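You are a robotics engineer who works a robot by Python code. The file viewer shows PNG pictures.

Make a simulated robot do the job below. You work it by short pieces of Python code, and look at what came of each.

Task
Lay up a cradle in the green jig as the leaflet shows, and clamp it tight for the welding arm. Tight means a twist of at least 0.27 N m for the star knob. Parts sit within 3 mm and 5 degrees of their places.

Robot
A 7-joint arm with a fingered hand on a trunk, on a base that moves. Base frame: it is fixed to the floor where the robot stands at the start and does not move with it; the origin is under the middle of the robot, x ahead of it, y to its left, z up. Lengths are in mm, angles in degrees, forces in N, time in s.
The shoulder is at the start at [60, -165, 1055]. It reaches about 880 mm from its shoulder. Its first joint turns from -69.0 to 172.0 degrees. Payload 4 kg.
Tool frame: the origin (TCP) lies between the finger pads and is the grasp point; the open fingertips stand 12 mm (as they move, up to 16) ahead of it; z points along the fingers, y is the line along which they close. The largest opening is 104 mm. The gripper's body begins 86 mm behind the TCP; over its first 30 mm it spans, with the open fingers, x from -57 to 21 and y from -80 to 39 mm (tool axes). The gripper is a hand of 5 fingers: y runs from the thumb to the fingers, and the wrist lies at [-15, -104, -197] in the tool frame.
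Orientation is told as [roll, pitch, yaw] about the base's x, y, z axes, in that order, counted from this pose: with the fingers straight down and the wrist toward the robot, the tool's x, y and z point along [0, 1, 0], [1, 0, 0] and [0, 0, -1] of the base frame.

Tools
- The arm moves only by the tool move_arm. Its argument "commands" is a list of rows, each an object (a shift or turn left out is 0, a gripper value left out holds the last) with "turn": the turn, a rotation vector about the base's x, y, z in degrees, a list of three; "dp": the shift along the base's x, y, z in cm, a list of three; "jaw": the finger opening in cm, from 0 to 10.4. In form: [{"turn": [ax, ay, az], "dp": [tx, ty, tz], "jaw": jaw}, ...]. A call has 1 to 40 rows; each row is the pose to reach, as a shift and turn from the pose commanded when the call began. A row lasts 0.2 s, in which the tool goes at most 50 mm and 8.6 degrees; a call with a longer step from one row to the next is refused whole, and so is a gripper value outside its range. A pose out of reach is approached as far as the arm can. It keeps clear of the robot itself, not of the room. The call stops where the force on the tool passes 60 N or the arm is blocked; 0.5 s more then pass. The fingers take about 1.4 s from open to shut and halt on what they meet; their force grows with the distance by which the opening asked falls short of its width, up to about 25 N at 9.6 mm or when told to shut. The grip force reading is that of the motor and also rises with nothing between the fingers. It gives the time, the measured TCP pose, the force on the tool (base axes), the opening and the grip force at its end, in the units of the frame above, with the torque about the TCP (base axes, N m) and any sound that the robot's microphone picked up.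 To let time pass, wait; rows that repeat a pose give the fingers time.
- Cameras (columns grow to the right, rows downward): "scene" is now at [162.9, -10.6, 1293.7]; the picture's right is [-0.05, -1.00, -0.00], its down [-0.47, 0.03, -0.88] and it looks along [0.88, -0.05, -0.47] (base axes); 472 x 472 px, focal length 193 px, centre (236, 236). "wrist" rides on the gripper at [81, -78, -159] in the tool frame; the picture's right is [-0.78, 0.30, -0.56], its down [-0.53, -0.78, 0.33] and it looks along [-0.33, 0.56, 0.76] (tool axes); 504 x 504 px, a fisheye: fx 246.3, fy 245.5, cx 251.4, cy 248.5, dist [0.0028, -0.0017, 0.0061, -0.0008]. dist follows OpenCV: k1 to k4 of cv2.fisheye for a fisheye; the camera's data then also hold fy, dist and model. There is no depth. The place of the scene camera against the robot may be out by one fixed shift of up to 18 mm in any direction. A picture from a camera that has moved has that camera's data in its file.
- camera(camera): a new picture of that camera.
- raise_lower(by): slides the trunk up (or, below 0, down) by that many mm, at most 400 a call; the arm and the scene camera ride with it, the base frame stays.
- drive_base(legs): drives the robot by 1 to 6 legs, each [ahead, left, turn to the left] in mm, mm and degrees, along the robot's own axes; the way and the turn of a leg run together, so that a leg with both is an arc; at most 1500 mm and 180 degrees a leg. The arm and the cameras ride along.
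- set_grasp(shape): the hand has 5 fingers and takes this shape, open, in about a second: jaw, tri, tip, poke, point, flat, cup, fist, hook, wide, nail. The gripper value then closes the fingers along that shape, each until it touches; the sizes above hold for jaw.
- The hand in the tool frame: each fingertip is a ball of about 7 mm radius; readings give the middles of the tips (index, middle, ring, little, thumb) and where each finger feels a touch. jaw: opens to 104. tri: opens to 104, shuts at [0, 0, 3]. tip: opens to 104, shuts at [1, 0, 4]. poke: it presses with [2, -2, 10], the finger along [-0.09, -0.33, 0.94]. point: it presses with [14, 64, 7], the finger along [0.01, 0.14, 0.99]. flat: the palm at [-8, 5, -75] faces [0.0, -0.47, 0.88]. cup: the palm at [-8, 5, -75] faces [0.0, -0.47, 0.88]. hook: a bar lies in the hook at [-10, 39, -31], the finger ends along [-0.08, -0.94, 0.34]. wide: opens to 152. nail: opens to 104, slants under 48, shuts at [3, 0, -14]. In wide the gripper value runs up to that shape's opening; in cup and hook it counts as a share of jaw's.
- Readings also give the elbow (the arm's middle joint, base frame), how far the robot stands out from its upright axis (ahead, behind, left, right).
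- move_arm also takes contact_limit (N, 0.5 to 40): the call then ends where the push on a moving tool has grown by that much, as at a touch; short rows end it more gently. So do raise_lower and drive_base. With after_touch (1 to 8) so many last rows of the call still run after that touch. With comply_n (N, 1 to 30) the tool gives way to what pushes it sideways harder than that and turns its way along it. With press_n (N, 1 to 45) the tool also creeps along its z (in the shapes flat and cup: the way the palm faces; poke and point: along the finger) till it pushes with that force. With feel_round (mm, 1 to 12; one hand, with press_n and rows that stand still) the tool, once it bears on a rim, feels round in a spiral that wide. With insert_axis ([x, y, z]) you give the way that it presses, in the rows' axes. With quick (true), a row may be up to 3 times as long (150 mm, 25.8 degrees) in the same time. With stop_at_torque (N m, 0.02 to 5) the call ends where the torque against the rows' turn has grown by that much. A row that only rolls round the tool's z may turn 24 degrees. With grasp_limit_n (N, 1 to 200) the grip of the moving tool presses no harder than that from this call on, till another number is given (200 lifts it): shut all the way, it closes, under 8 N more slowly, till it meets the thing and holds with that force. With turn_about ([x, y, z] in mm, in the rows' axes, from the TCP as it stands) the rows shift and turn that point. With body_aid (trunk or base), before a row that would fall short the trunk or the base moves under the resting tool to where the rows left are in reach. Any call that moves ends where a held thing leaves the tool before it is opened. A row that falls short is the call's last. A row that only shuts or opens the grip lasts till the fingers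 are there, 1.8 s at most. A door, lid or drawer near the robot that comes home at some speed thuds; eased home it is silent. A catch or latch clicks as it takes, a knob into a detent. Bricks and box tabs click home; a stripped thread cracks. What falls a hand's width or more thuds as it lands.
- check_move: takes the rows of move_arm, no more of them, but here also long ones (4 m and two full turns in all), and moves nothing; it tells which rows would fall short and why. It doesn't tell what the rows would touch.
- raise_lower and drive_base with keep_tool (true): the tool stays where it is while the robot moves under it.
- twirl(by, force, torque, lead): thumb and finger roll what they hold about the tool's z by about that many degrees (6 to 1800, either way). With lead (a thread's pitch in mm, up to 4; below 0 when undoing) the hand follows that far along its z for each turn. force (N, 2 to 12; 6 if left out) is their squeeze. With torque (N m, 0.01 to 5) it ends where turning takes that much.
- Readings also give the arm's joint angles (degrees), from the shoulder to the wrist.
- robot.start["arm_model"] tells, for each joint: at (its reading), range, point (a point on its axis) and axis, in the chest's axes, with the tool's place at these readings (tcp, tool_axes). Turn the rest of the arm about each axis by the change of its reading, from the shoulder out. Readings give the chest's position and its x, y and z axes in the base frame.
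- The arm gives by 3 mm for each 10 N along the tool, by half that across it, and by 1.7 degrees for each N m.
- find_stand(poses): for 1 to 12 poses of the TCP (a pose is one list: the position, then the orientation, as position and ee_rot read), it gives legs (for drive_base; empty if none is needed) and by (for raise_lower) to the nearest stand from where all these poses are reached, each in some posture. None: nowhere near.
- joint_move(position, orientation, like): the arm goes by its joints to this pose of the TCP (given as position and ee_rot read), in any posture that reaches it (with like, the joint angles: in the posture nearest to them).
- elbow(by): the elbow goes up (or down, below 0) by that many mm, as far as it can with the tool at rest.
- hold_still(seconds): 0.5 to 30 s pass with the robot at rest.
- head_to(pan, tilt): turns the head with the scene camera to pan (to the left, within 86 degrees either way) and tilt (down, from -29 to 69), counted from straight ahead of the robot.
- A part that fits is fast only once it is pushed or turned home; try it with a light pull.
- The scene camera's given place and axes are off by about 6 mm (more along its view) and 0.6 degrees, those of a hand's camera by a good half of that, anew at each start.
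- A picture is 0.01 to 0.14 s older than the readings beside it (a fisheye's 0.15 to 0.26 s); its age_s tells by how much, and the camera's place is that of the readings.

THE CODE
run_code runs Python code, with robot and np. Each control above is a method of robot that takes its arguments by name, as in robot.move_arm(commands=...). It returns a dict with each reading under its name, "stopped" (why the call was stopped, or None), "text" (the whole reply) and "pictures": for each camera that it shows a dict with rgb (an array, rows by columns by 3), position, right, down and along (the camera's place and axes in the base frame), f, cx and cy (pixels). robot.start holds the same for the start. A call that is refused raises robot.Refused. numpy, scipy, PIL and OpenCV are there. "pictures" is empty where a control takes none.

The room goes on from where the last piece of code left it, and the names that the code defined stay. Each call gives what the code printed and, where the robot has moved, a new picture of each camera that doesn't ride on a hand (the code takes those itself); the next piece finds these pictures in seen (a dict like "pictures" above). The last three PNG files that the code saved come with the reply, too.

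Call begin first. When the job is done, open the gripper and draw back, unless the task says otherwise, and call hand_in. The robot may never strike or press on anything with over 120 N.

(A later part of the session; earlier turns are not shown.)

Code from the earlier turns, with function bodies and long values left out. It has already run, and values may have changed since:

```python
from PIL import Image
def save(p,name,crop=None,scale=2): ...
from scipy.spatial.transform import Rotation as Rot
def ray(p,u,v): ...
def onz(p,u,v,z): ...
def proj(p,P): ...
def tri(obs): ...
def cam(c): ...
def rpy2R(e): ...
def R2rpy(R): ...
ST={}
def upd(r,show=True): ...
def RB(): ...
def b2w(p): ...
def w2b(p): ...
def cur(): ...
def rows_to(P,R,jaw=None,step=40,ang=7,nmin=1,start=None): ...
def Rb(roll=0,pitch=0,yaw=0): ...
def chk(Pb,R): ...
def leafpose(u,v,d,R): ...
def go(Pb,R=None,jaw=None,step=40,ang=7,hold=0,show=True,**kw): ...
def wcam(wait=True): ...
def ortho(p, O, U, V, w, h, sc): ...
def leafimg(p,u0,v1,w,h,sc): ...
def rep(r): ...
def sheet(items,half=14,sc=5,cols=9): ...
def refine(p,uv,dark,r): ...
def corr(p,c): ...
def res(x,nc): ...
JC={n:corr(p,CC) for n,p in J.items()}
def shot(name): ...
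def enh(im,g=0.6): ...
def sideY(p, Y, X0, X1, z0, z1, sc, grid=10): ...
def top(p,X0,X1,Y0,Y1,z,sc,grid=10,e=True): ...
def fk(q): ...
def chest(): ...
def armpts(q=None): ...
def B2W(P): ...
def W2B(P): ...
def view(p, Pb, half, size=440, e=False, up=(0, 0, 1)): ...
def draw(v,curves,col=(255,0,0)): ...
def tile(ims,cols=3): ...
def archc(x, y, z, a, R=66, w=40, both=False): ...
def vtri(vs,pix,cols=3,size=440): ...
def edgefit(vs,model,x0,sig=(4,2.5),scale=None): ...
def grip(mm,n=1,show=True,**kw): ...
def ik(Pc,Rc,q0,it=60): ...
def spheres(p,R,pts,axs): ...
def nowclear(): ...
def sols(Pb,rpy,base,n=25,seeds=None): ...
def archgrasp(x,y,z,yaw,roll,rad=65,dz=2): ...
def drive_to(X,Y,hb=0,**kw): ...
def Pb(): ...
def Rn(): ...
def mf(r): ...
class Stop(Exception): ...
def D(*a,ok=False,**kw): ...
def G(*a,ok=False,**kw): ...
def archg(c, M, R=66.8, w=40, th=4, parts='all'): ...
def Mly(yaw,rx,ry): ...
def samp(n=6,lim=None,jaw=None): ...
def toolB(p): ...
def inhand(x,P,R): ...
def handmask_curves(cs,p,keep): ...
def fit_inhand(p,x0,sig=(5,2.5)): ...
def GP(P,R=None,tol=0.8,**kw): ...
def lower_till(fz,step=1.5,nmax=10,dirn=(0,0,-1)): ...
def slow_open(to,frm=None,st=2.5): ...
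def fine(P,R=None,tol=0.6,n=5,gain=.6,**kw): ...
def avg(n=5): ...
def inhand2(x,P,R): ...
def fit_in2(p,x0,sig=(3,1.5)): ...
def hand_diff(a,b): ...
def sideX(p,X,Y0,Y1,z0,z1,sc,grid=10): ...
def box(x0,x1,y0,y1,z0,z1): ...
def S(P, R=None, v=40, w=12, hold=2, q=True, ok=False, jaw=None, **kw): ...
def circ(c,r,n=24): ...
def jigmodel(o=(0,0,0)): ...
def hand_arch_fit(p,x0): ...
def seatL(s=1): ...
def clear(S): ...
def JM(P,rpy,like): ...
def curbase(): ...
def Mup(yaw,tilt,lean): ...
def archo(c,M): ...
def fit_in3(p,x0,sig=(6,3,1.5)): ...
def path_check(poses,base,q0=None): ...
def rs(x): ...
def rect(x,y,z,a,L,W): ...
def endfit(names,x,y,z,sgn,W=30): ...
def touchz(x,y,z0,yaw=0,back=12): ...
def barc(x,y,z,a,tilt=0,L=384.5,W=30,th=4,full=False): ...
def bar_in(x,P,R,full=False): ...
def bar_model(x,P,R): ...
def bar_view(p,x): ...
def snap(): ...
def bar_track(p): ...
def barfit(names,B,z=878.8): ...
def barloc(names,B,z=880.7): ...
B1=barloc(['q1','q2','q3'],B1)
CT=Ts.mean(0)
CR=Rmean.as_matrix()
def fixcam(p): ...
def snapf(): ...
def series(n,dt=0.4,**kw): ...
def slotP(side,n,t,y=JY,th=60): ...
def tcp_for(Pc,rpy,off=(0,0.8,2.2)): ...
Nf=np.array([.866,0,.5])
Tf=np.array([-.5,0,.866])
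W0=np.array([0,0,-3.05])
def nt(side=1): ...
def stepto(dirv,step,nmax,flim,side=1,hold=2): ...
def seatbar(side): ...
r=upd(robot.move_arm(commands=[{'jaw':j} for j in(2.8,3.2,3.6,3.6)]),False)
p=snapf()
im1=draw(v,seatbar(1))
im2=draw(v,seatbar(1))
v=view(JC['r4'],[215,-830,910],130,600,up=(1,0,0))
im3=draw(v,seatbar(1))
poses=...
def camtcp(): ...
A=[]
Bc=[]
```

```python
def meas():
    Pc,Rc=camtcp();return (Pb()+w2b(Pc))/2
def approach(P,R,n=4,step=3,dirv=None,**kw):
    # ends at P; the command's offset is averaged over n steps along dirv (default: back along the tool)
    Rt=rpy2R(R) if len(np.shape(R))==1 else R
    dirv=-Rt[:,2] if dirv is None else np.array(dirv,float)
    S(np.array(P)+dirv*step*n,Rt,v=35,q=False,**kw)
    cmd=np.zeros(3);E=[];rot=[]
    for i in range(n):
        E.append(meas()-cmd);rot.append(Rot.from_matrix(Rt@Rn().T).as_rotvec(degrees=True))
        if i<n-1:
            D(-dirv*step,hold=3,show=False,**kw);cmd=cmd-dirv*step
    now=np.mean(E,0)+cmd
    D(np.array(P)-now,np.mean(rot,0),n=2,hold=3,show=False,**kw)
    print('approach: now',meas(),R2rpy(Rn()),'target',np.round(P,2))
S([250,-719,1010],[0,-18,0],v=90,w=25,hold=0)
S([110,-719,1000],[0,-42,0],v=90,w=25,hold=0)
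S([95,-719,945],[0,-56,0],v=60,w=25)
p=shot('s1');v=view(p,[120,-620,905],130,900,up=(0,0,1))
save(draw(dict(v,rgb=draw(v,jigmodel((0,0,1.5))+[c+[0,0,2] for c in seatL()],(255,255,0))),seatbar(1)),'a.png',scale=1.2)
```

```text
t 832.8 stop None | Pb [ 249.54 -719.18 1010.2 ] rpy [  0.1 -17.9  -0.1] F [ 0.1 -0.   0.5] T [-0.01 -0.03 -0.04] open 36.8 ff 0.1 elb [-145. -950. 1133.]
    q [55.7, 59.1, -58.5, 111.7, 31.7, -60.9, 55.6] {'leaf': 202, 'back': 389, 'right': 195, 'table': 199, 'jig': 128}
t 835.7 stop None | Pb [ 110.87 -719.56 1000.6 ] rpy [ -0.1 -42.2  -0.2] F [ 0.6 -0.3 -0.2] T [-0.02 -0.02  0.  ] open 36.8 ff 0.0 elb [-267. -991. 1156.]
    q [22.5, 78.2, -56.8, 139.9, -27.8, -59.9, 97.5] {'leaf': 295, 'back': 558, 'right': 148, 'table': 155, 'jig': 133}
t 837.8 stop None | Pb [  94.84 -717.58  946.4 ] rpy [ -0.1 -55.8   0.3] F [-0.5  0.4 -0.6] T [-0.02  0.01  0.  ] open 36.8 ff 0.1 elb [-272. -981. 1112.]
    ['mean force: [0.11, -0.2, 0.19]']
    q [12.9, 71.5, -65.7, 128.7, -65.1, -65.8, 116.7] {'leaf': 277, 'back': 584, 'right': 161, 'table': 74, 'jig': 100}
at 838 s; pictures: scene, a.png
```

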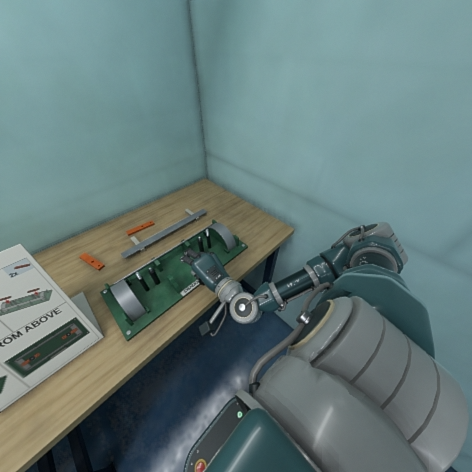

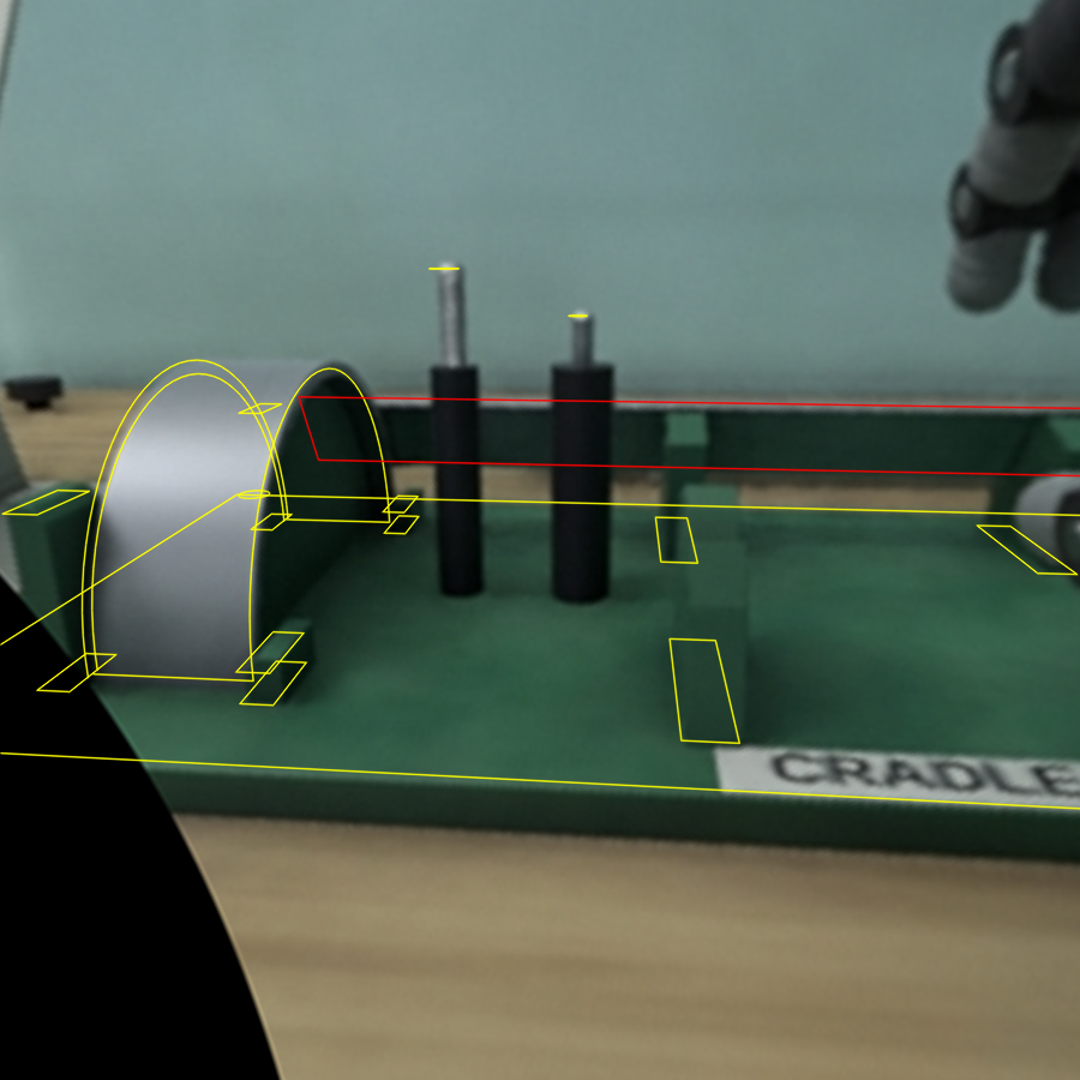

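```python
S([110,-719,1000],[0,-42,0],v=70,w=25,hold=0,q=False)
S([250,-740,1010],[0,-18,0],v=90,w=25,hold=0,q=False)
S([354,-920,960],[0,0,0],v=110,w=25);shot('t1')
S([354,-740,940],[0,0,0],v=110,w=25,q=False);shot('t2')
S([354,-783,910],[0,0,0],v=80,w=25,q=False,jaw=40);shot('t3')
B1=barloc(['t1','t2','t3'],B1)
Pg=np.array([B1[0],B1[1]-0.3,880.3])
approach(Pg,[0,0,B1[3]])
grip(32,1,show=False,grasp_limit_n=200)
grip(20.5,2)
series(2,.2);avg(3)
```

```text
t 840.2 stop None | Pb [ 109.71 -718.89  999.2 ] rpy [ -0.3 -42.    0.2] F [ 0.6  0.2 -0.3] T [-0.01  0.   -0.04] open 36.8 ff 0.1 elb [-265. -992. 1157.]
t 843.2 stop None | Pb [ 250.94 -739.9  1010.3 ] rpy [  0.2 -18.2  -0. ] F [-0.2 -1.   0.6] T [ 0.01 -0.01  0.02] open 36.8 ff 0.1 elb [-160. -954. 1141.]
t 846.9 stop None | Pb [ 354.79 -920.45  959.4 ] rpy [0. 0. 0.] F [ 0.5 -0.4 -0.4] T [ 0.01 -0.   -0.01] open 36.8 ff 0.1 elb [ -71. -899. 1153.]
    ['mean force: [-0.18, -0.12, -0.35]']
    q [69.9, 46.2, -59.1, 48.2, 70.9, -55.4, -3.2] {'leaf': 354, 'back': 251, 'right': 192, 'table': 165, 'jig': 137}
t 850.6 stop None | Pb [ 353.93 -739.6   939.2 ] rpy [ 0.1  0.1 -0. ] F [ 0.7 -0.1 -0.3] T [-0.03 -0.    0.01] open 36.8 ff 0.0 elb [ -51. -869. 1131.]
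    ['mean force: [0.19, 0.16, -0.32]']
t 852.9 stop None | Pb [ 354.34 -782.7   909.9 ] rpy [ 0.1  0.1 -0. ] F [0.3 0.  0.2] T [-0.02 -0.    0.  ] open 41.1 ff 0.1 elb [ -64. -877. 1126.]
    ['mean force: [-0.01, -0.04, 0.44]']
res [ 0.1  0.2  0.2  0.5  0.4  0.2  0.2  0.6  0.8  0.9  1.2  1.1 -1.3 -1.3 -1.2 -1.1 -0.8 -0.7] [-783.1 -784.9] [ 352.47 -783.98  878.8     0.15]
t 855.0 stop None | Pb [ 351.22 -786.76  893.2 ] rpy [-0.3 -0.2 -0.2] F [-0.5  0.1  0.6] T [ 0.02 -0.03  0.01] open 41.1 ff 0.1 elb [ -67. -879. 1118.]
    ['mean force: [-0.43, -0.22, -0.41]']
approach: now [ 351.49 -783.95  879.13] [-0.1 -0.1  0.5] target [ 352.47 -784.28  880.3 ]
t 861.2 stop None | Pb [ 351.18 -783.82  878.6 ] rpy [-0.1 -0.1  0.5] F [-0.5  0.1  0.4] T [-0.04  0.01 -0.02] open 24.7 ff 15.9 elb [ -66. -874. 1116.]
    ['mean force: [0.12, 0.02, 0.14]', 'touch: [[7.6, 15.8, 4.8], [-7.6, 15.1, 4.2], -, -, [0.4, -13.9, 3.2]]']
   tips [[8.1, 20.4, 4.3], [-8.0, 19.8, 3.9], [-25.3, -6.6, -62.4], [-36.2, -8.4, -67.4], [0.4, -19.0, 2.4]]
861.9 25.9 13.1 -0.0 [0.6 0.1 1.4 0.9 2.3 1.7 2.5]
862.3 26.0 14.5 -0.2 [0.7 0.1 1.5 0.9 2.5 1.7 2.7]
863.2 op 25.9 touch [[8.0, 16.0, 4.0], [-8.6, 14.9, 4.2], [0.0, -14.9, 3.4]] tips [[8.1, 20.4, 4.3], [-8.8, 20.0, 4.7], [0.0, -19.7, 2.9]]
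at 863 s; pictures: scene
```

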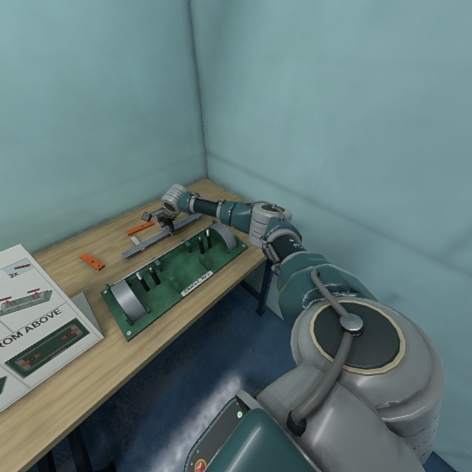

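```python
import inspect
r=D([0,0,4],n=2,hold=2,show=False);print(mf(r),r['opening'],r['finger_force'])
r=D([0,0,5],n=2,hold=2,show=False);print(mf(r),r['opening'],r['finger_force'])
series(3)
avg(2)
p=snapf();save(p,'a.png')
```

```text
[ 0.29 -0.17 -2.95] 25.5 14.3
[ 0.08  0.06 -2.93] 25.3 13.0
865.8 25.3 12.8 -3.0 [ 6.7 -1.4 -2.7 -2.8 -4.6 -4.7  0.2]
866.4 25.3 12.4 -3.4 [ 6.8 -1.4 -2.7 -2.9 -4.6 -4.7  0.1]
866.9 25.3 13.1 -2.9 [ 6.8 -1.3 -1.9 -2.2 -3.2 -3.5  0.9]
867.5 op 25.3 touch [[8.6, 15.2, 4.2], [-9.2, 15.3, 3.4], [-0.8, -15.0, 3.1]] tips [[9.2, 19.9, 4.3], [-8.7, 20.6, 3.4], [-1.0, -20.5, 2.7]]
at 868 s; pictures: scene, a.png
```

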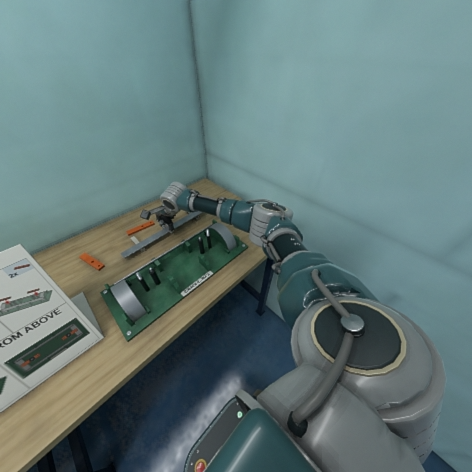

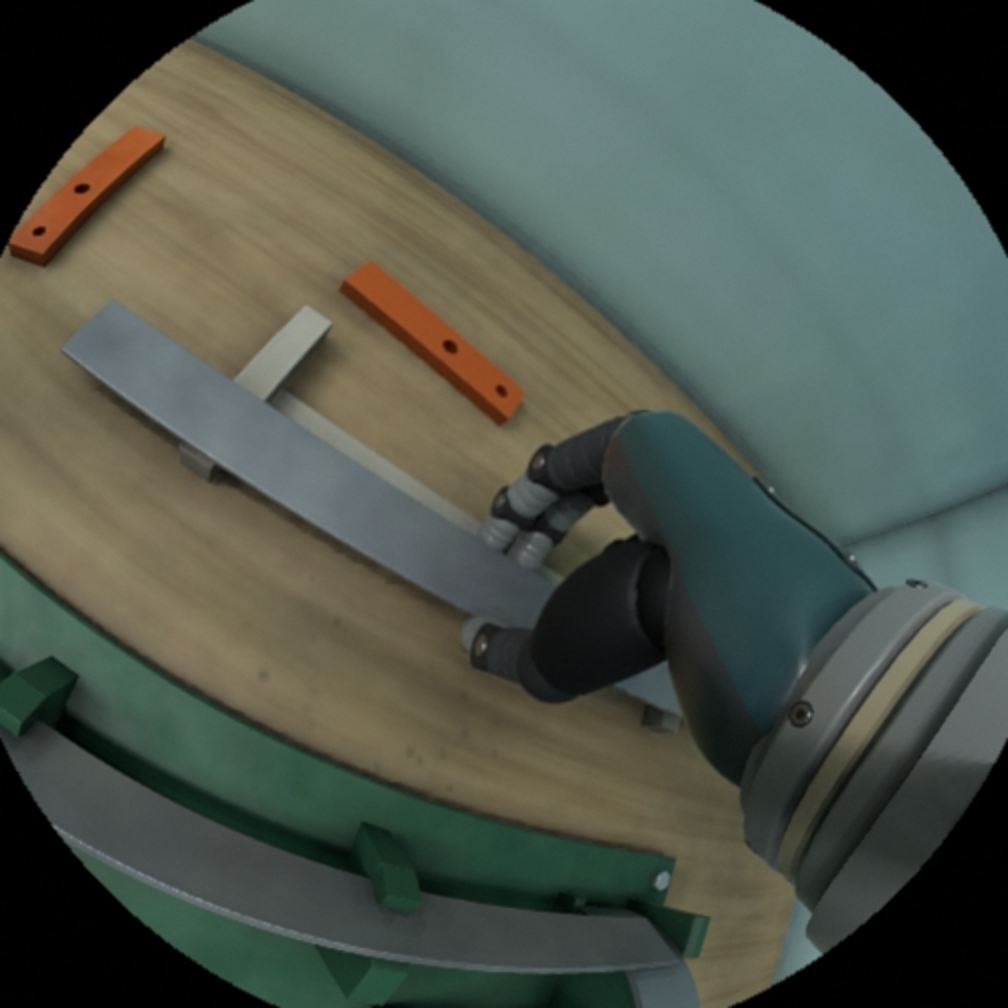

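```python
S([345,-775,960],[0,-3,0],v=70,hold=1,q=False)
S([250,-719,1015],[0,-18,0],v=90,w=20,hold=1,q=False);print(bar_track(snapf()).round(1),ST['touch'])
S([110,-719,1000],[0,-42,0],v=100,w=22,hold=1);print(bar_track(snapf()).round(1),ST['touch'])
S(tcp_for(slotP(-1,80,30,-720),[0,-56,0]),[0,-56,0],v=60,w=18,hold=2);
p=snapf();print(bar_track(p).round(1),ST['touch']);save(p,'a.png')
print(nt(-1))
```

```text
t 870.0 stop None | Pb [ 344.57 -773.96  959.8 ] rpy [ 0.1 -2.7 -0.1] F [-0.2  0.2 -2. ] T [-0.   -0.01 -0.02] open 24.6 ff 10.1 elb [ -74. -896. 1138.]
    ['touch: [[9.0, 14.9, 5.1], [-9.0, 15.2, 4.2], -, -, [-0.1, -14.9, 1.9]]']
t 872.5 stop None | Pb [ 251.05 -717.97 1016.4 ] rpy [  0.3 -17.9   0.1] F [ 0.5  0.2 -2.8] T [-0.    0.02  0.01] open 24.3 ff 10.5 elb [-144. -948. 1140.]
    ['touch: [[8.5, 15.1, 3.3], [-9.3, 15.6, 5.4], -, -, [-0.3, -14.8, 2.9]]']
[-0.1 -1.1  0.9 -0.2  2.2  0.9  4.6] [[8.5, 15.1, 3.3], [-9.3, 15.6, 5.4], None, None, [-0.3, -14.8, 2.9]]
t 875.3 stop None | Pb [ 109.14 -721.43  999.7 ] rpy [  0.3 -42.2  -0. ] F [ 1.1  0.3 -2.7] T [-0.    0.02  0.02] open 23.6 ff 9.4 elb [-263. -993. 1162.]
    ['touch: [[7.5, 15.3, 3.4], [-8.9, 14.4, 4.2], -, -, [0.9, -15.4, 2.4]]']
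    q [25.4, 79.1, -60.7, 139.9, -29.0, -59.9, 99.3] {'leaf': 296, 'back': 560, 'right': 148, 'table': 153, 'jig': 132}
[ -2.1 -12.8  -3.7 -13.   -5.4  -5.3   0.1] [[7.5, 15.3, 3.4], [-8.9, 14.4, 4.2], None, None, [0.9, -15.4, 2.4]]
t 877.4 stop None | Pb [ 109.65 -719.08  939.5 ] rpy [ -0.  -55.7  -0.5] F [-0.6 -0.  -3.4] T [0.02 0.03 0.  ] open 25.7 ff 13.7 elb [-263. -977. 1105.]
    ['mean force: [-0.08, 0.04, -3.12]', 'touch: [[9.2, 14.9, 2.3], [-8.9, 14.7, 3.8], -, -, [-0.2, -14.6, 2.6]]']
    q [17.7, 70.1, -69.2, 126.3, -63.6, -65.9, 117.0] {'leaf': 263, 'back': 570, 'right': 165, 'table': 67, 'jig': 86}
[-5.7 -2.2 -7.5 -3.1 -6.3 -2.9  1.4] [[9.2, 14.9, 2.3], [-8.9, 14.7, 3.8], None, None, [-0.2, -14.6, 2.6]]
[79.03 29.33]
at 877 s; pictures: scene, a.png
```

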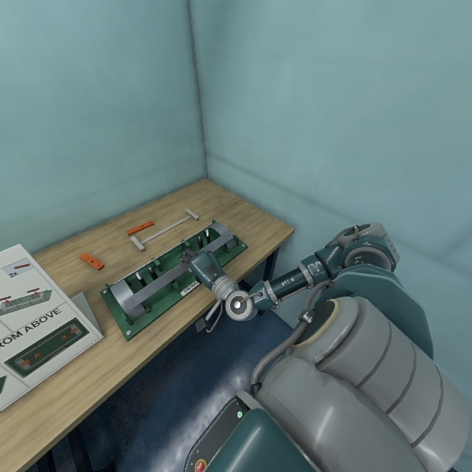

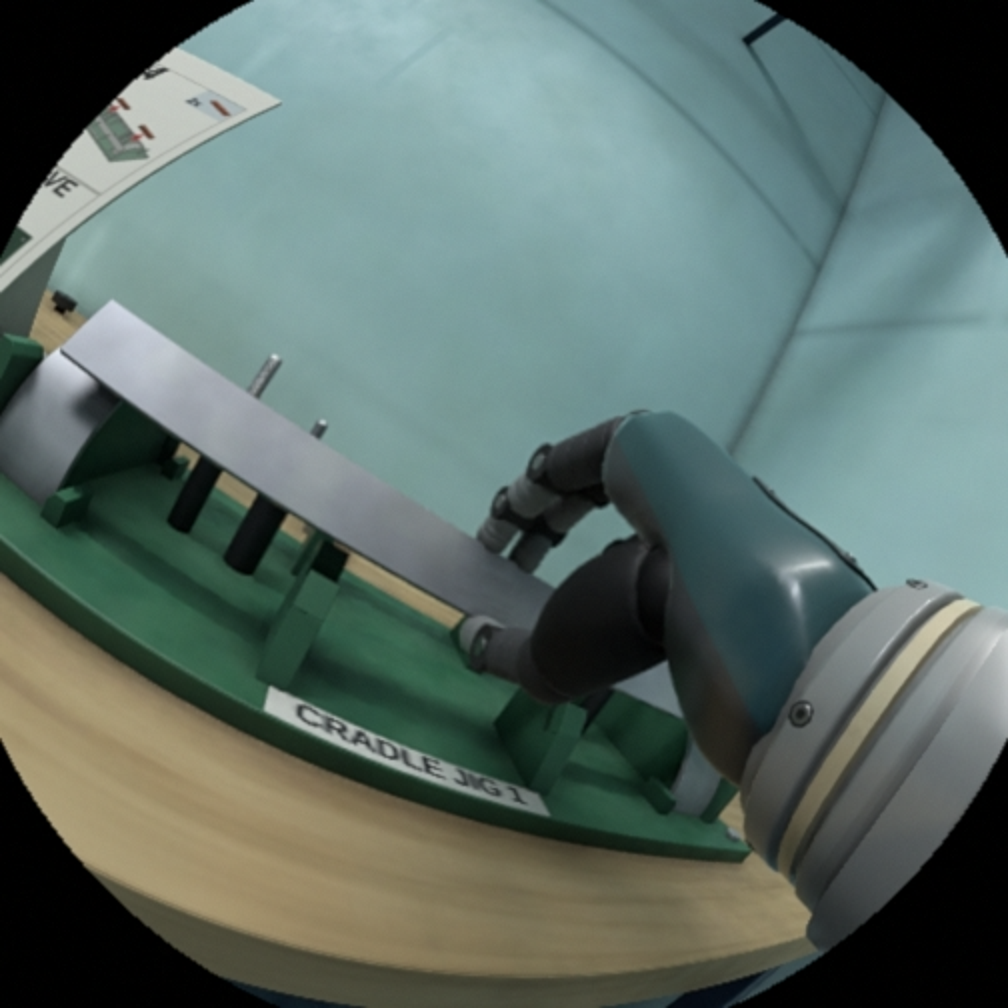

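```python
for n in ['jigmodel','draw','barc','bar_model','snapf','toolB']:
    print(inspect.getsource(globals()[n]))
M=jigmodel((0,0,1.5))
vs=[]
for P,h in [([110,-540,915],60),([110,-660,910],50),([110,-780,905],50),([110,-900,905],50)]:
    v=view(p,P,h,500,e=True); vs.append(draw(v,M,(255,255,0)))
print(type(vs[0]))
```

```text
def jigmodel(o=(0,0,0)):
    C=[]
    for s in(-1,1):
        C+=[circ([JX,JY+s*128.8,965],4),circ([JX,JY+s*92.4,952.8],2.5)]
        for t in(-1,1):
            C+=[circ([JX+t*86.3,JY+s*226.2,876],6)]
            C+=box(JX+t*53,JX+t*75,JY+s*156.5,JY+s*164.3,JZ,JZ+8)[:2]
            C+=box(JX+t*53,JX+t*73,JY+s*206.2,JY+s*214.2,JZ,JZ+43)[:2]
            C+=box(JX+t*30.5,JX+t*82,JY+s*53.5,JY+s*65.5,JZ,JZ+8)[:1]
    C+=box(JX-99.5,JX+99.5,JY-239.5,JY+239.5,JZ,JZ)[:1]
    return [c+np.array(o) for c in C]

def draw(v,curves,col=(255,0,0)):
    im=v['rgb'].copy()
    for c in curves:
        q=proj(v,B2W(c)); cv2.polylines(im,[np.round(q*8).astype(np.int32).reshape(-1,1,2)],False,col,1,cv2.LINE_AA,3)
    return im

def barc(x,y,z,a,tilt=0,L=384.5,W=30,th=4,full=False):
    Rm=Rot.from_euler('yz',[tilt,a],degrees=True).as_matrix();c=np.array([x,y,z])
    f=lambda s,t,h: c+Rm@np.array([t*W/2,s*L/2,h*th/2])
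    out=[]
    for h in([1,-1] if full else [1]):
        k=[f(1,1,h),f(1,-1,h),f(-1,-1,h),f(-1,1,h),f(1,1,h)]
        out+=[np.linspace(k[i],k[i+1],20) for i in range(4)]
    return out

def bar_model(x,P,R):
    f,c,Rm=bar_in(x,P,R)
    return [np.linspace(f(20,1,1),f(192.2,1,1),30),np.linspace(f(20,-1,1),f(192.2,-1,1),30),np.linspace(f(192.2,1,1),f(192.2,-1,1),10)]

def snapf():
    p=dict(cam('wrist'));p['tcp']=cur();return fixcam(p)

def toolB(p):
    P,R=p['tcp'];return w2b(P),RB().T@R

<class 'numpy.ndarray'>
at 877 s; pictures: none, as the robot has not moved
```

```python
Image.fromarray(np.vstack([np.hstack(vs[:2]),np.hstack(vs[2:])])).save('a.png')
```

```text
at 877 s; pictures: a.png
```

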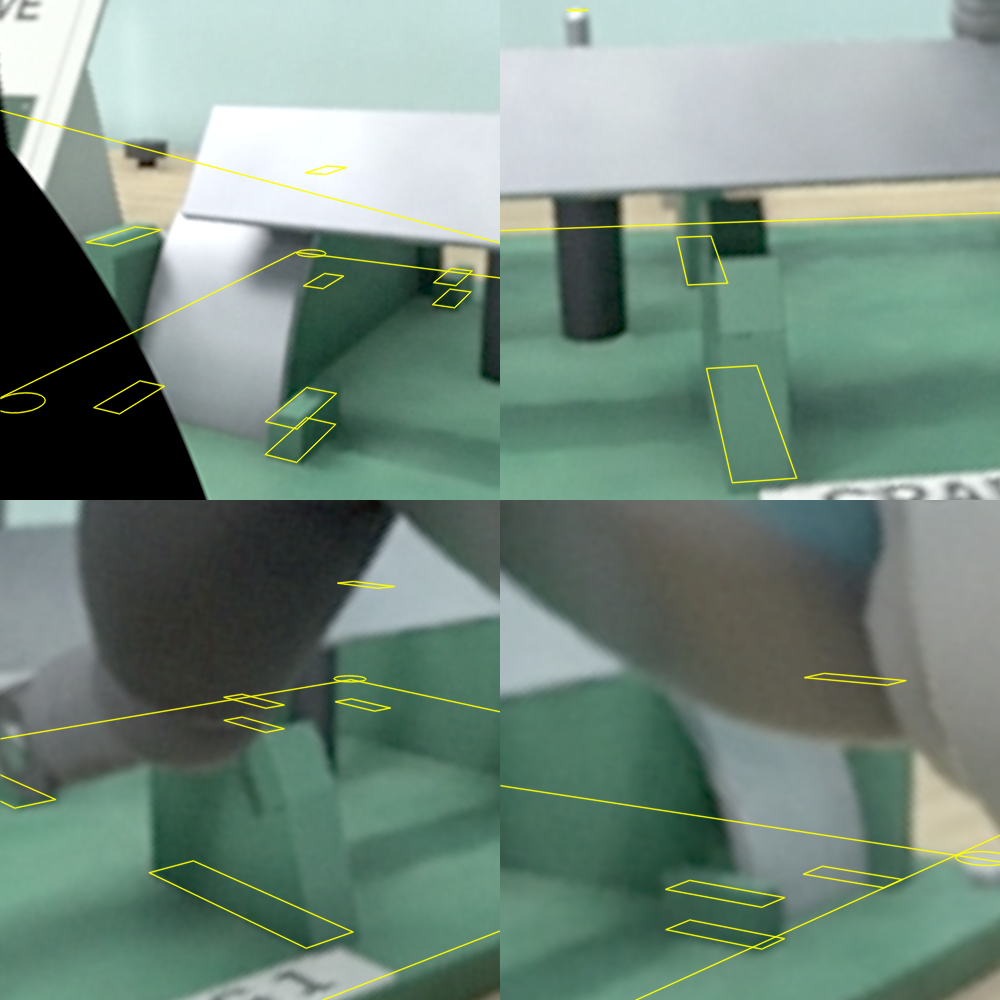

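```python
P,R=toolB(p);print(P,R2rpy(R))
B=bar_model(np.zeros(6),P,R)
v=view(p,P+R@[150,0,0],70,900,e=True)
Image.fromarray(draw(v,B+M,(255,0,0))).save('a.png')
```

```text
[ 109.65 -719.08  939.5 ] [ -0.  -55.7  -0.5]
at 877 s; pictures: a.png
```

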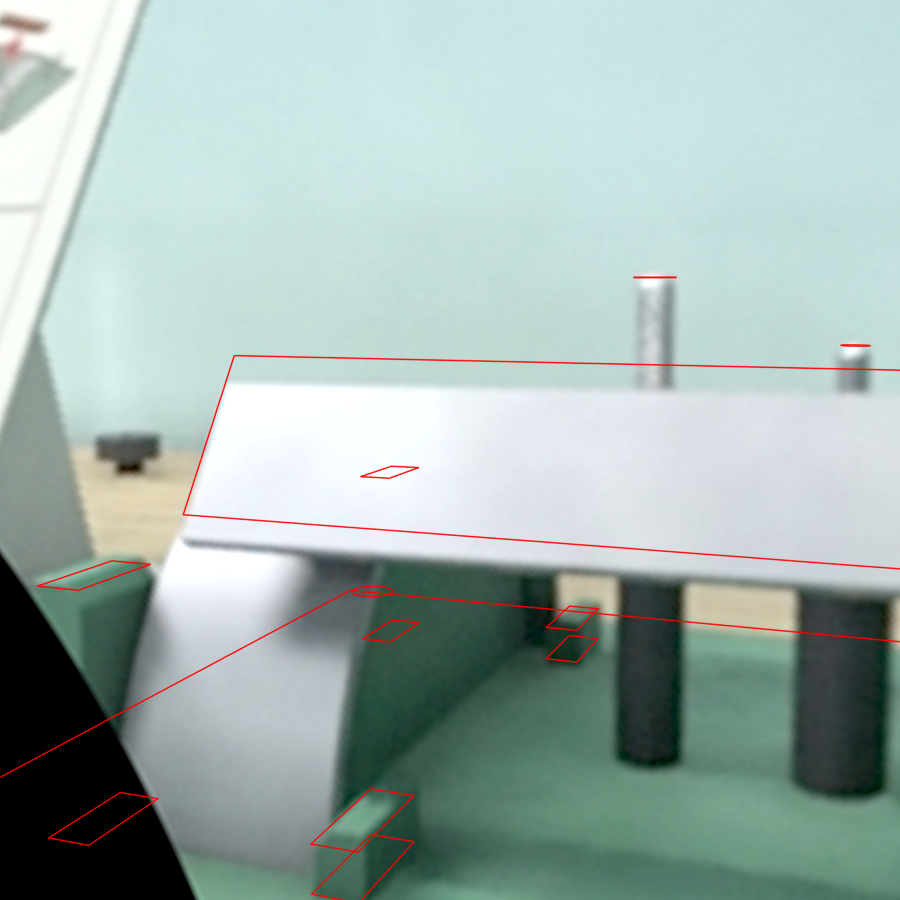

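```python
Nn=Nf*[-1,1,1];Tn=Tf*[-1,1,1]
r=D(-Tn*4-Nn*3+[0,-.5,0],[0,0,.4],n=2,hold=2,show=False);print(nt(-1),Pb(),mf(r)-W0)
print(stepto(-Nn,2,6,1.3,side=-1))
p=snapf();print(bar_track(p).round(1),ST['touch'])
vs=[draw(view(p,P,h,500,e=True),seatbar(-1),(255,0,0)) for P,h in [([110,-540,915],50),([110,-660,910],40),([110,-780,905],40),([110,-900,905],50)]]
Image.fromarray(tile(vs,2)).save('a.png')
```

```text
[75.89 24.79] [ 110.1  -719.32  934.  ] [ 0.19 -0.33 -0.1 ]
  n,t [74.  26.3] Y -720.5 Fn 0.3 Ft 0.3 op 25.8 14.3
  n,t [72.6 25.7] Y -718.8 Fn 0.0 Ft -0.1 op 25.8 13.5
  n,t [69.8 25.9] Y -720.8 Fn -0.6 Ft 0.0 op 25.8 13.7
  n,t [68.2 25.9] Y -720.2 Fn -0.0 Ft -0.3 op 25.8 13.6
  n,t [67.3 25.2] Y -719.9 Fn 1.7 Ft 0.2 op 26.0 13.9
True
[-10.2  -1.6 -11.8  -2.1  -3.6  -1.5   9.2] [[8.7, 14.5, 2.1], [-8.1, 15.5, 3.9], None, None, [0.2, -15.3, 3.5]]
at 882 s; pictures: scene, a.png
```

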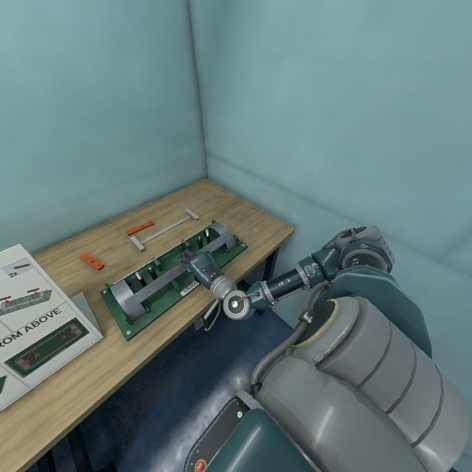

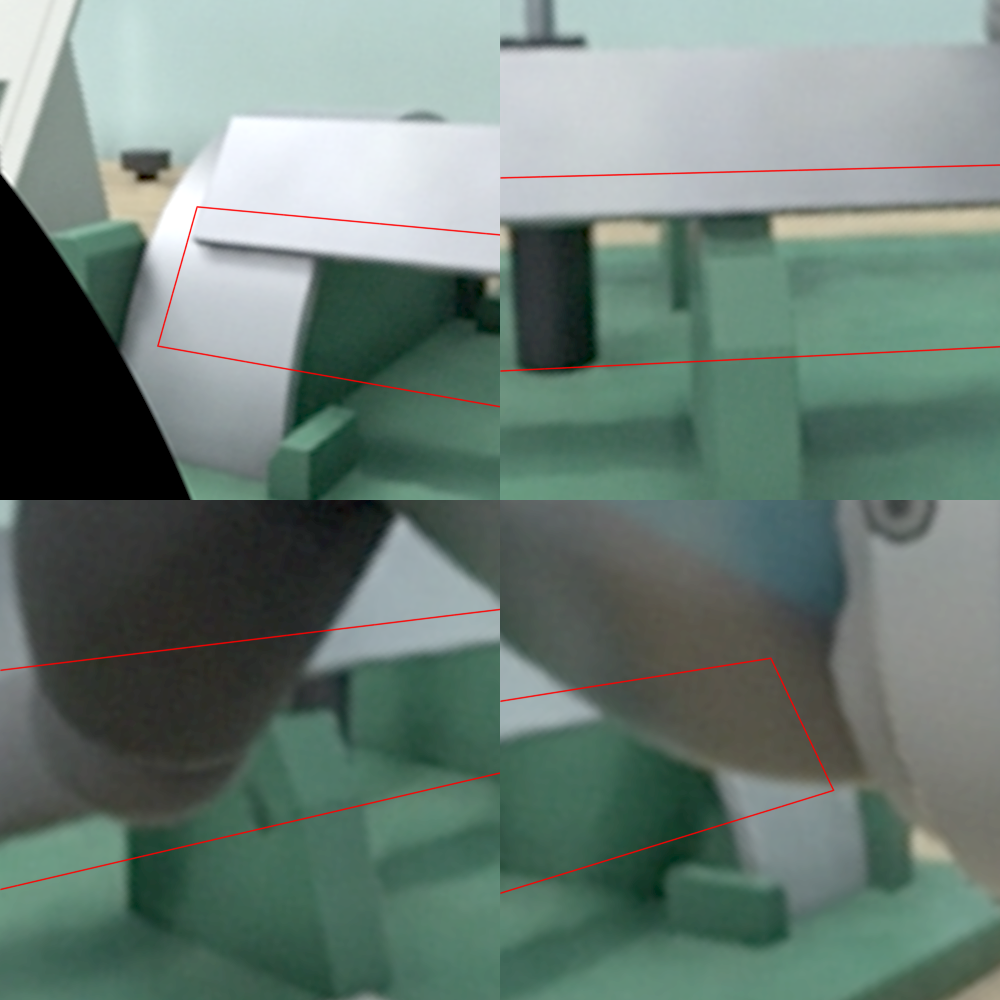

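```python
r=D(Nn*1.5,n=1,hold=2,show=False);print(nt(-1),mf(r)-W0)
print(stepto(-Tn,2.5,6,3,side=-1))
p=snapf();print(ST['touch'])
def seatview(p):
    vs=[draw(view(p,P,h,500,e=True),seatbar(-1),(255,0,0)) for P,h in [([110,-540,915],50),([110,-660,910],40),([110,-780,905],40),([110,-900,905],50)]]
    Image.fromarray(tile(vs,2)).save('a.png')
seatview(p)
```

```text
[67.53 25.  ] [-0.56  0.07  0.5 ]
  n,t [67.8 22.2] Y -719.8 Fn 1.0 Ft 0.6 op 26.0 14.4
  n,t [68.1 18.9] Y -720.2 Fn 1.3 Ft 0.2 op 26.0 13.8
  n,t [68.8 17.6] Y -721.4 Fn 1.7 Ft 1.0 op 26.0 13.7
  n,t [67.2 14.2] Y -720.1 Fn 1.5 Ft 0.6 op 26.0 14.3
  n,t [69.  13.1] Y -720.1 Fn 2.5 Ft 0.6 op 26.1 14.6
  n,t [68.   9.6] Y -719.7 Fn 1.3 Ft 2.2 op 26.1 14.6
False
[[9.1, 15.4, 2.6], [-8.3, 15.4, 3.9], None, None, [-0.1, -15.3, 3.3]]
at 887 s; pictures: scene, a.png
```

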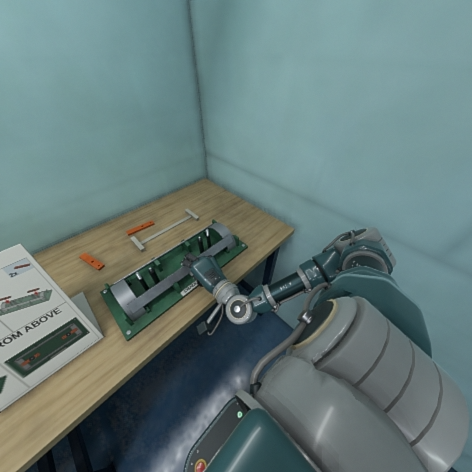

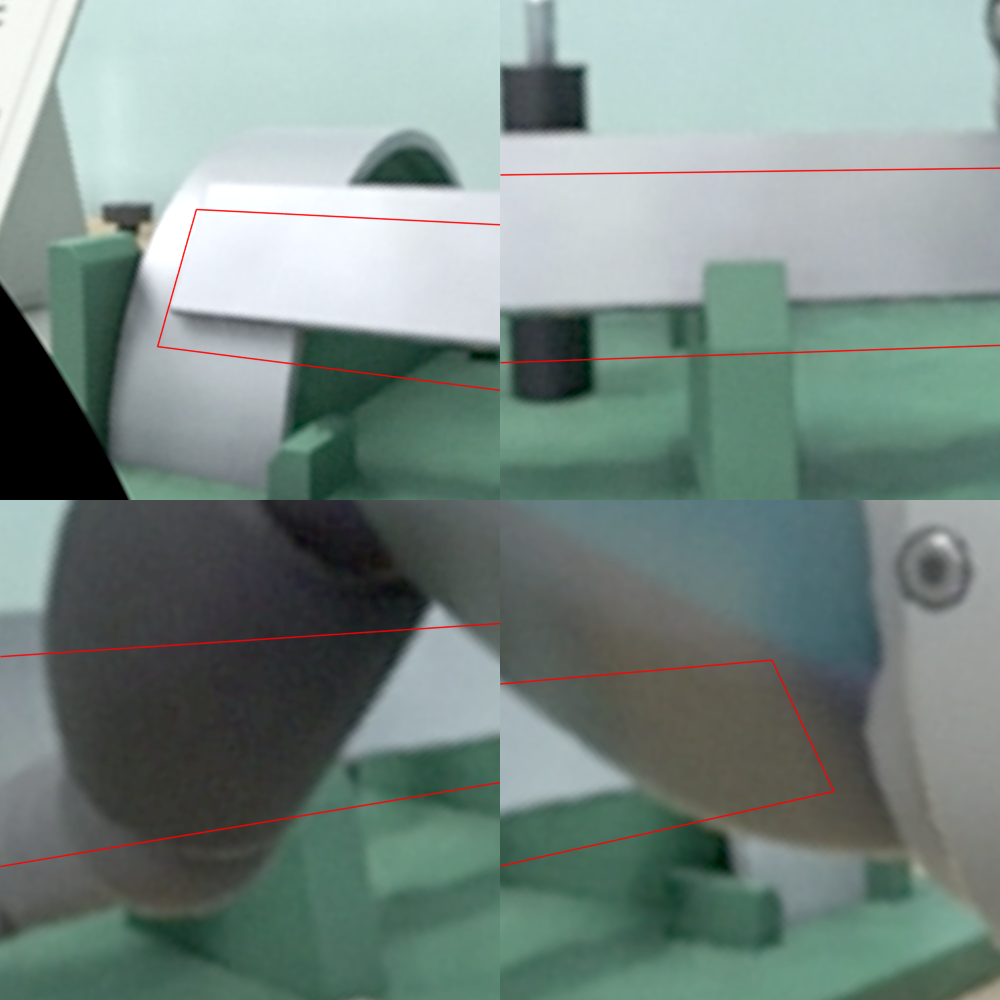

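```python
r=D(Nn*0.5+[0,.5,0]-Tn*2,n=1,hold=2,show=False);print(nt(-1),mf(r)-W0)
print(stepto(-Tn,2,5,3.5,side=-1))
p=snapf();print(ST['touch'],nowclear())
seatview(p);save(p,'b.png')
```

```text
[69.68  7.84] [-0.36  0.09  2.24]
  n,t [69.2  7.6] Y -720.6 Fn 1.3 Ft 1.8 op 25.8 13.5
  n,t [69.4  6.5] Y -720.3 Fn 2.1 Ft 2.1 op 25.8 13.6
  n,t [70.1  2.3] Y -718.2 Fn 2.1 Ft 1.6 op 25.8 13.2
  n,t [69.4  0. ] Y -719.0 Fn 2.3 Ft 1.4 op 25.8 13.6
  n,t [68.4 -0.5] Y -718.7 Fn 2.1 Ft 4.7 op 26.0 14.4
True
[[9.5, 16.2, 2.2], [-9.1, 16.3, 4.3], None, None, [-0.5, -13.8, 1.9]] {'leaf': 259, 'back': 575, 'right': 171, 'table': 34, 'jig': 81}
at 892 s; pictures: scene, a.png, b.png
```

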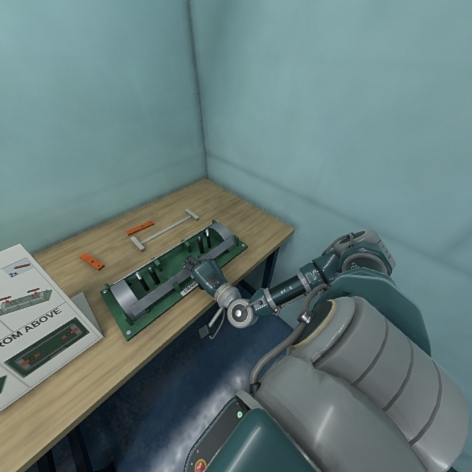

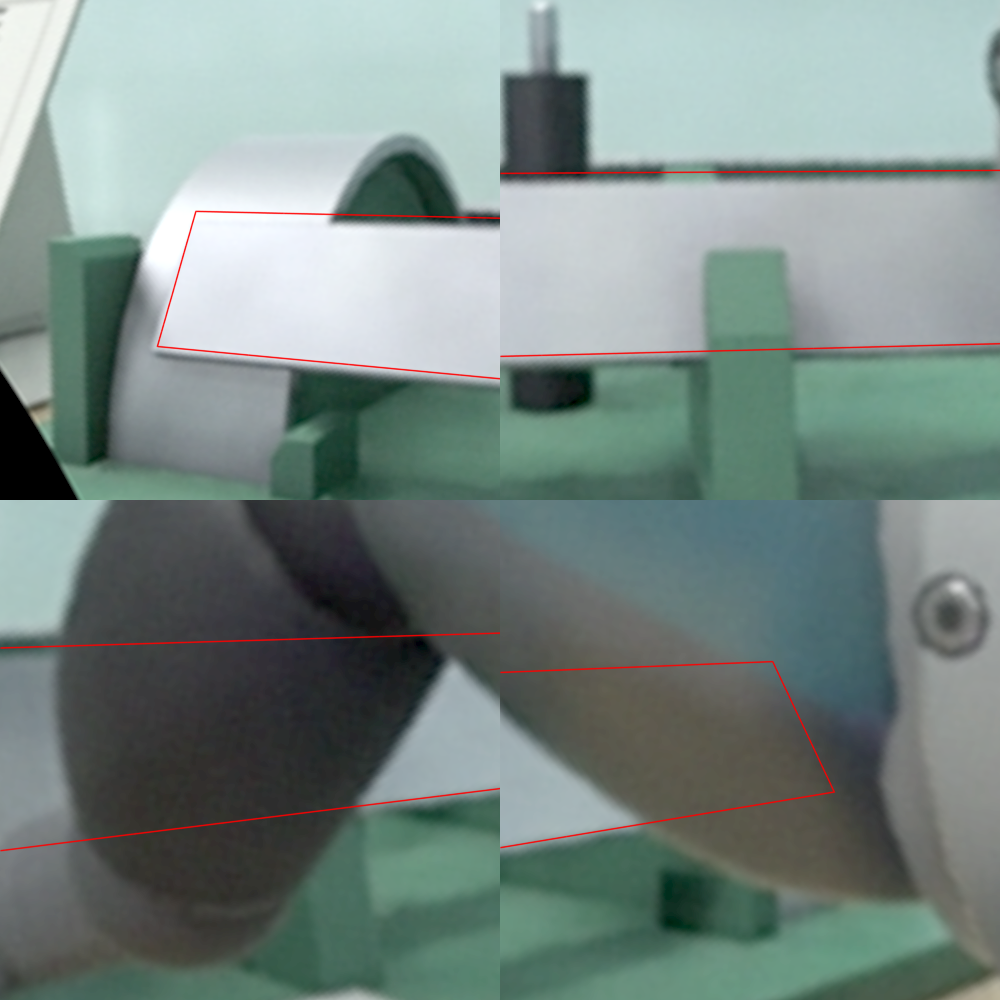

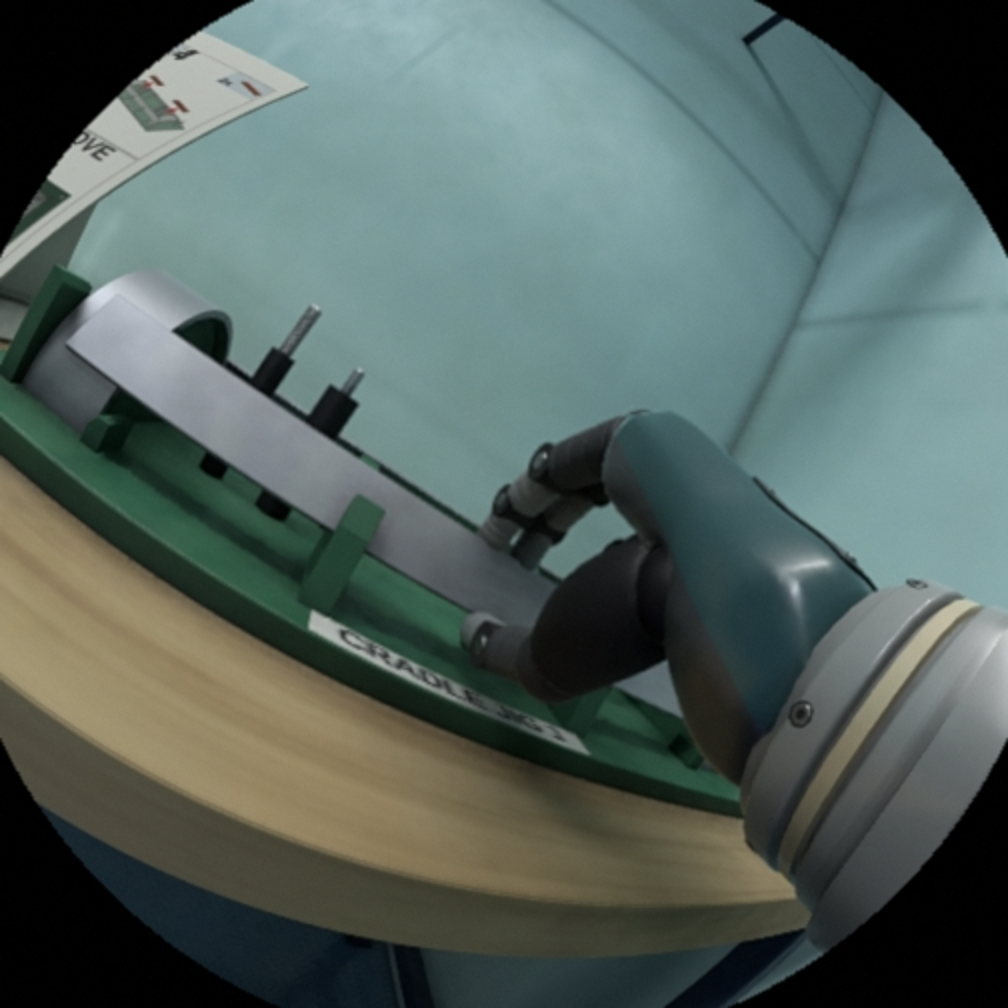

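```python
r=D(Tn*0.8,n=1,hold=2,show=False);print(nt(-1),mf(r)-W0)
for j in(24,28,32,36):
    r=grip(j,2,show=False);print(r['opening'],r['finger_force'],mf(r),r.get('touch'))
r=D(-Rn()[:,2]*10,n=2,hold=2,show=False);print(mf(r))
r=D(-Rn()[:,2]*20+[0,0,5],n=2,hold=2,show=False);print(mf(r))
p=shot('nb1');seatview(p)
```

```text
[68.36 -0.51] [ 0.21 -0.44  4.71]
25.7 7.4 [-0.21  0.49  0.18] [[9.2, 14.4, 3.8], [-9.1, 15.5, 3.9], None, None, [-0.6, -15.0, 3.0]]
27.4 0.1 [-0.21  0.75  0.48] [None, [-8.9, 16.7, 4.8], None, None, [0.1, -13.8, 2.2]]
30.3 0.1 [0.12 0.08 0.2 ] None
33.9 0.0 [-0.18 -0.29  0.05] None
[0.49 0.02 0.47]
[0.04 0.01 0.52]
at 899 s; pictures: scene, a.png
```

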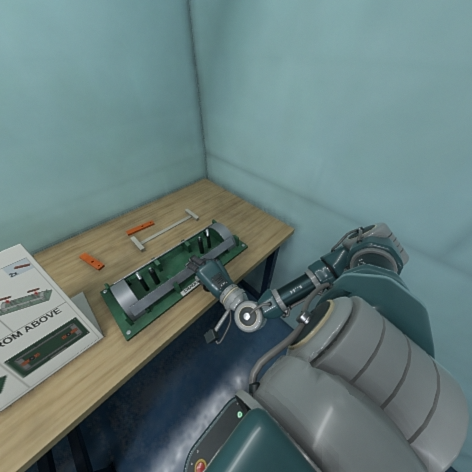

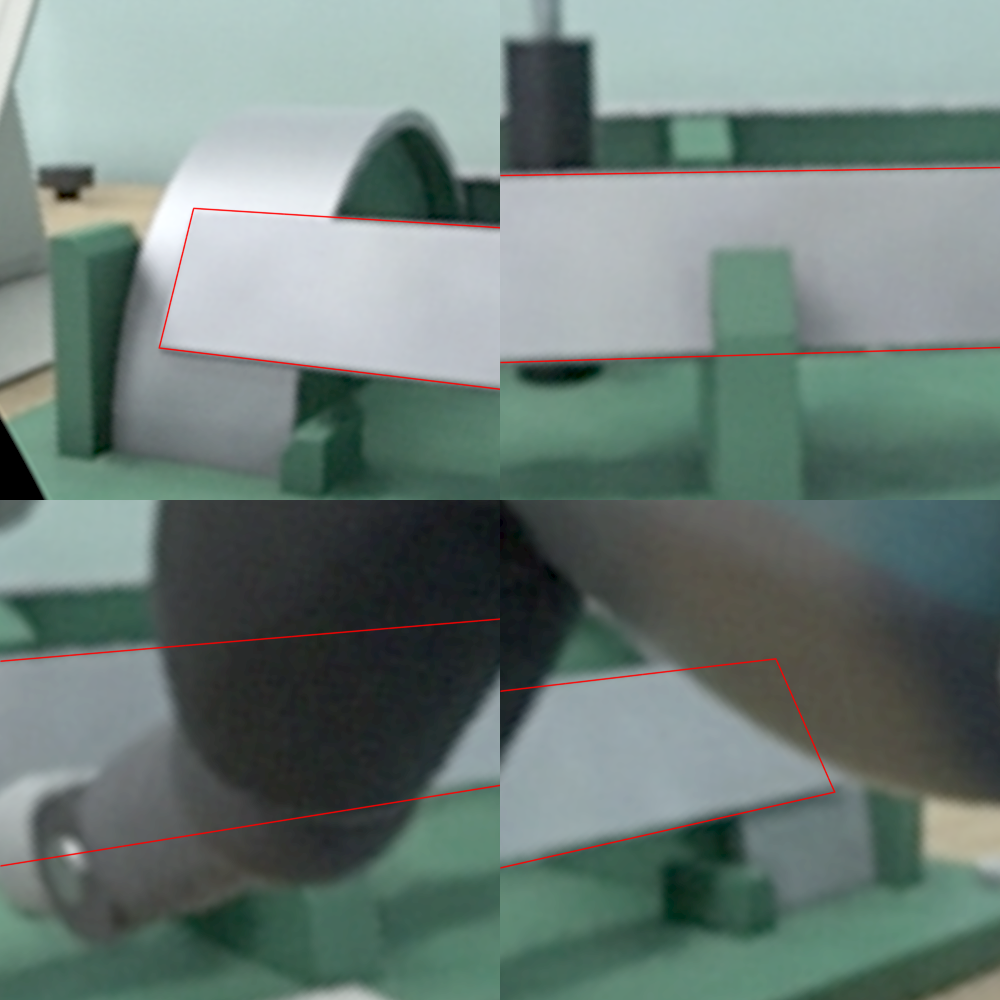

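```python
S([90,-719,990],[0,-42,0],v=60,w=15)
S([190,-690,1020],[0,-15,0],v=70,w=20)
p=shot('nb2');save(p,'a.png')
```

```text
t 900.9 stop None | Pb [  88.96 -720.07  992.7 ] rpy [  0.1 -41.9   0.2] F [ 0.5 -0.4  0.5] T [ 0.01  0.05 -0.02] open 34.1 ff 0.1 elb [-273. -995. 1171.]
    ['mean force: [0.27, -0.15, 0.19]']
    q [22.8, 81.2, -62.1, 141.9, -33.0, -61.1, 102.1] {'leaf': 309, 'back': 579, 'right': 144, 'table': 146, 'jig': 138}
t 904.0 stop None | Pb [ 188.98 -690.84 1020.  ] rpy [  0.  -14.9   0.4] F [0.2 1.  1.1] T [ 0.01 -0.01  0.  ] open 34.1 ff 0.0 elb [-158. -954. 1134.]
    ['mean force: [-0.34, 0.14, -0.44]']
    q [55.3, 61.2, -57.4, 123.7, 33.4, -71.1, 59.8] {'leaf': 221, 'back': 444, 'right': 188, 'table': 211, 'jig': 139}
at 905 s; pictures: scene, a.png
```

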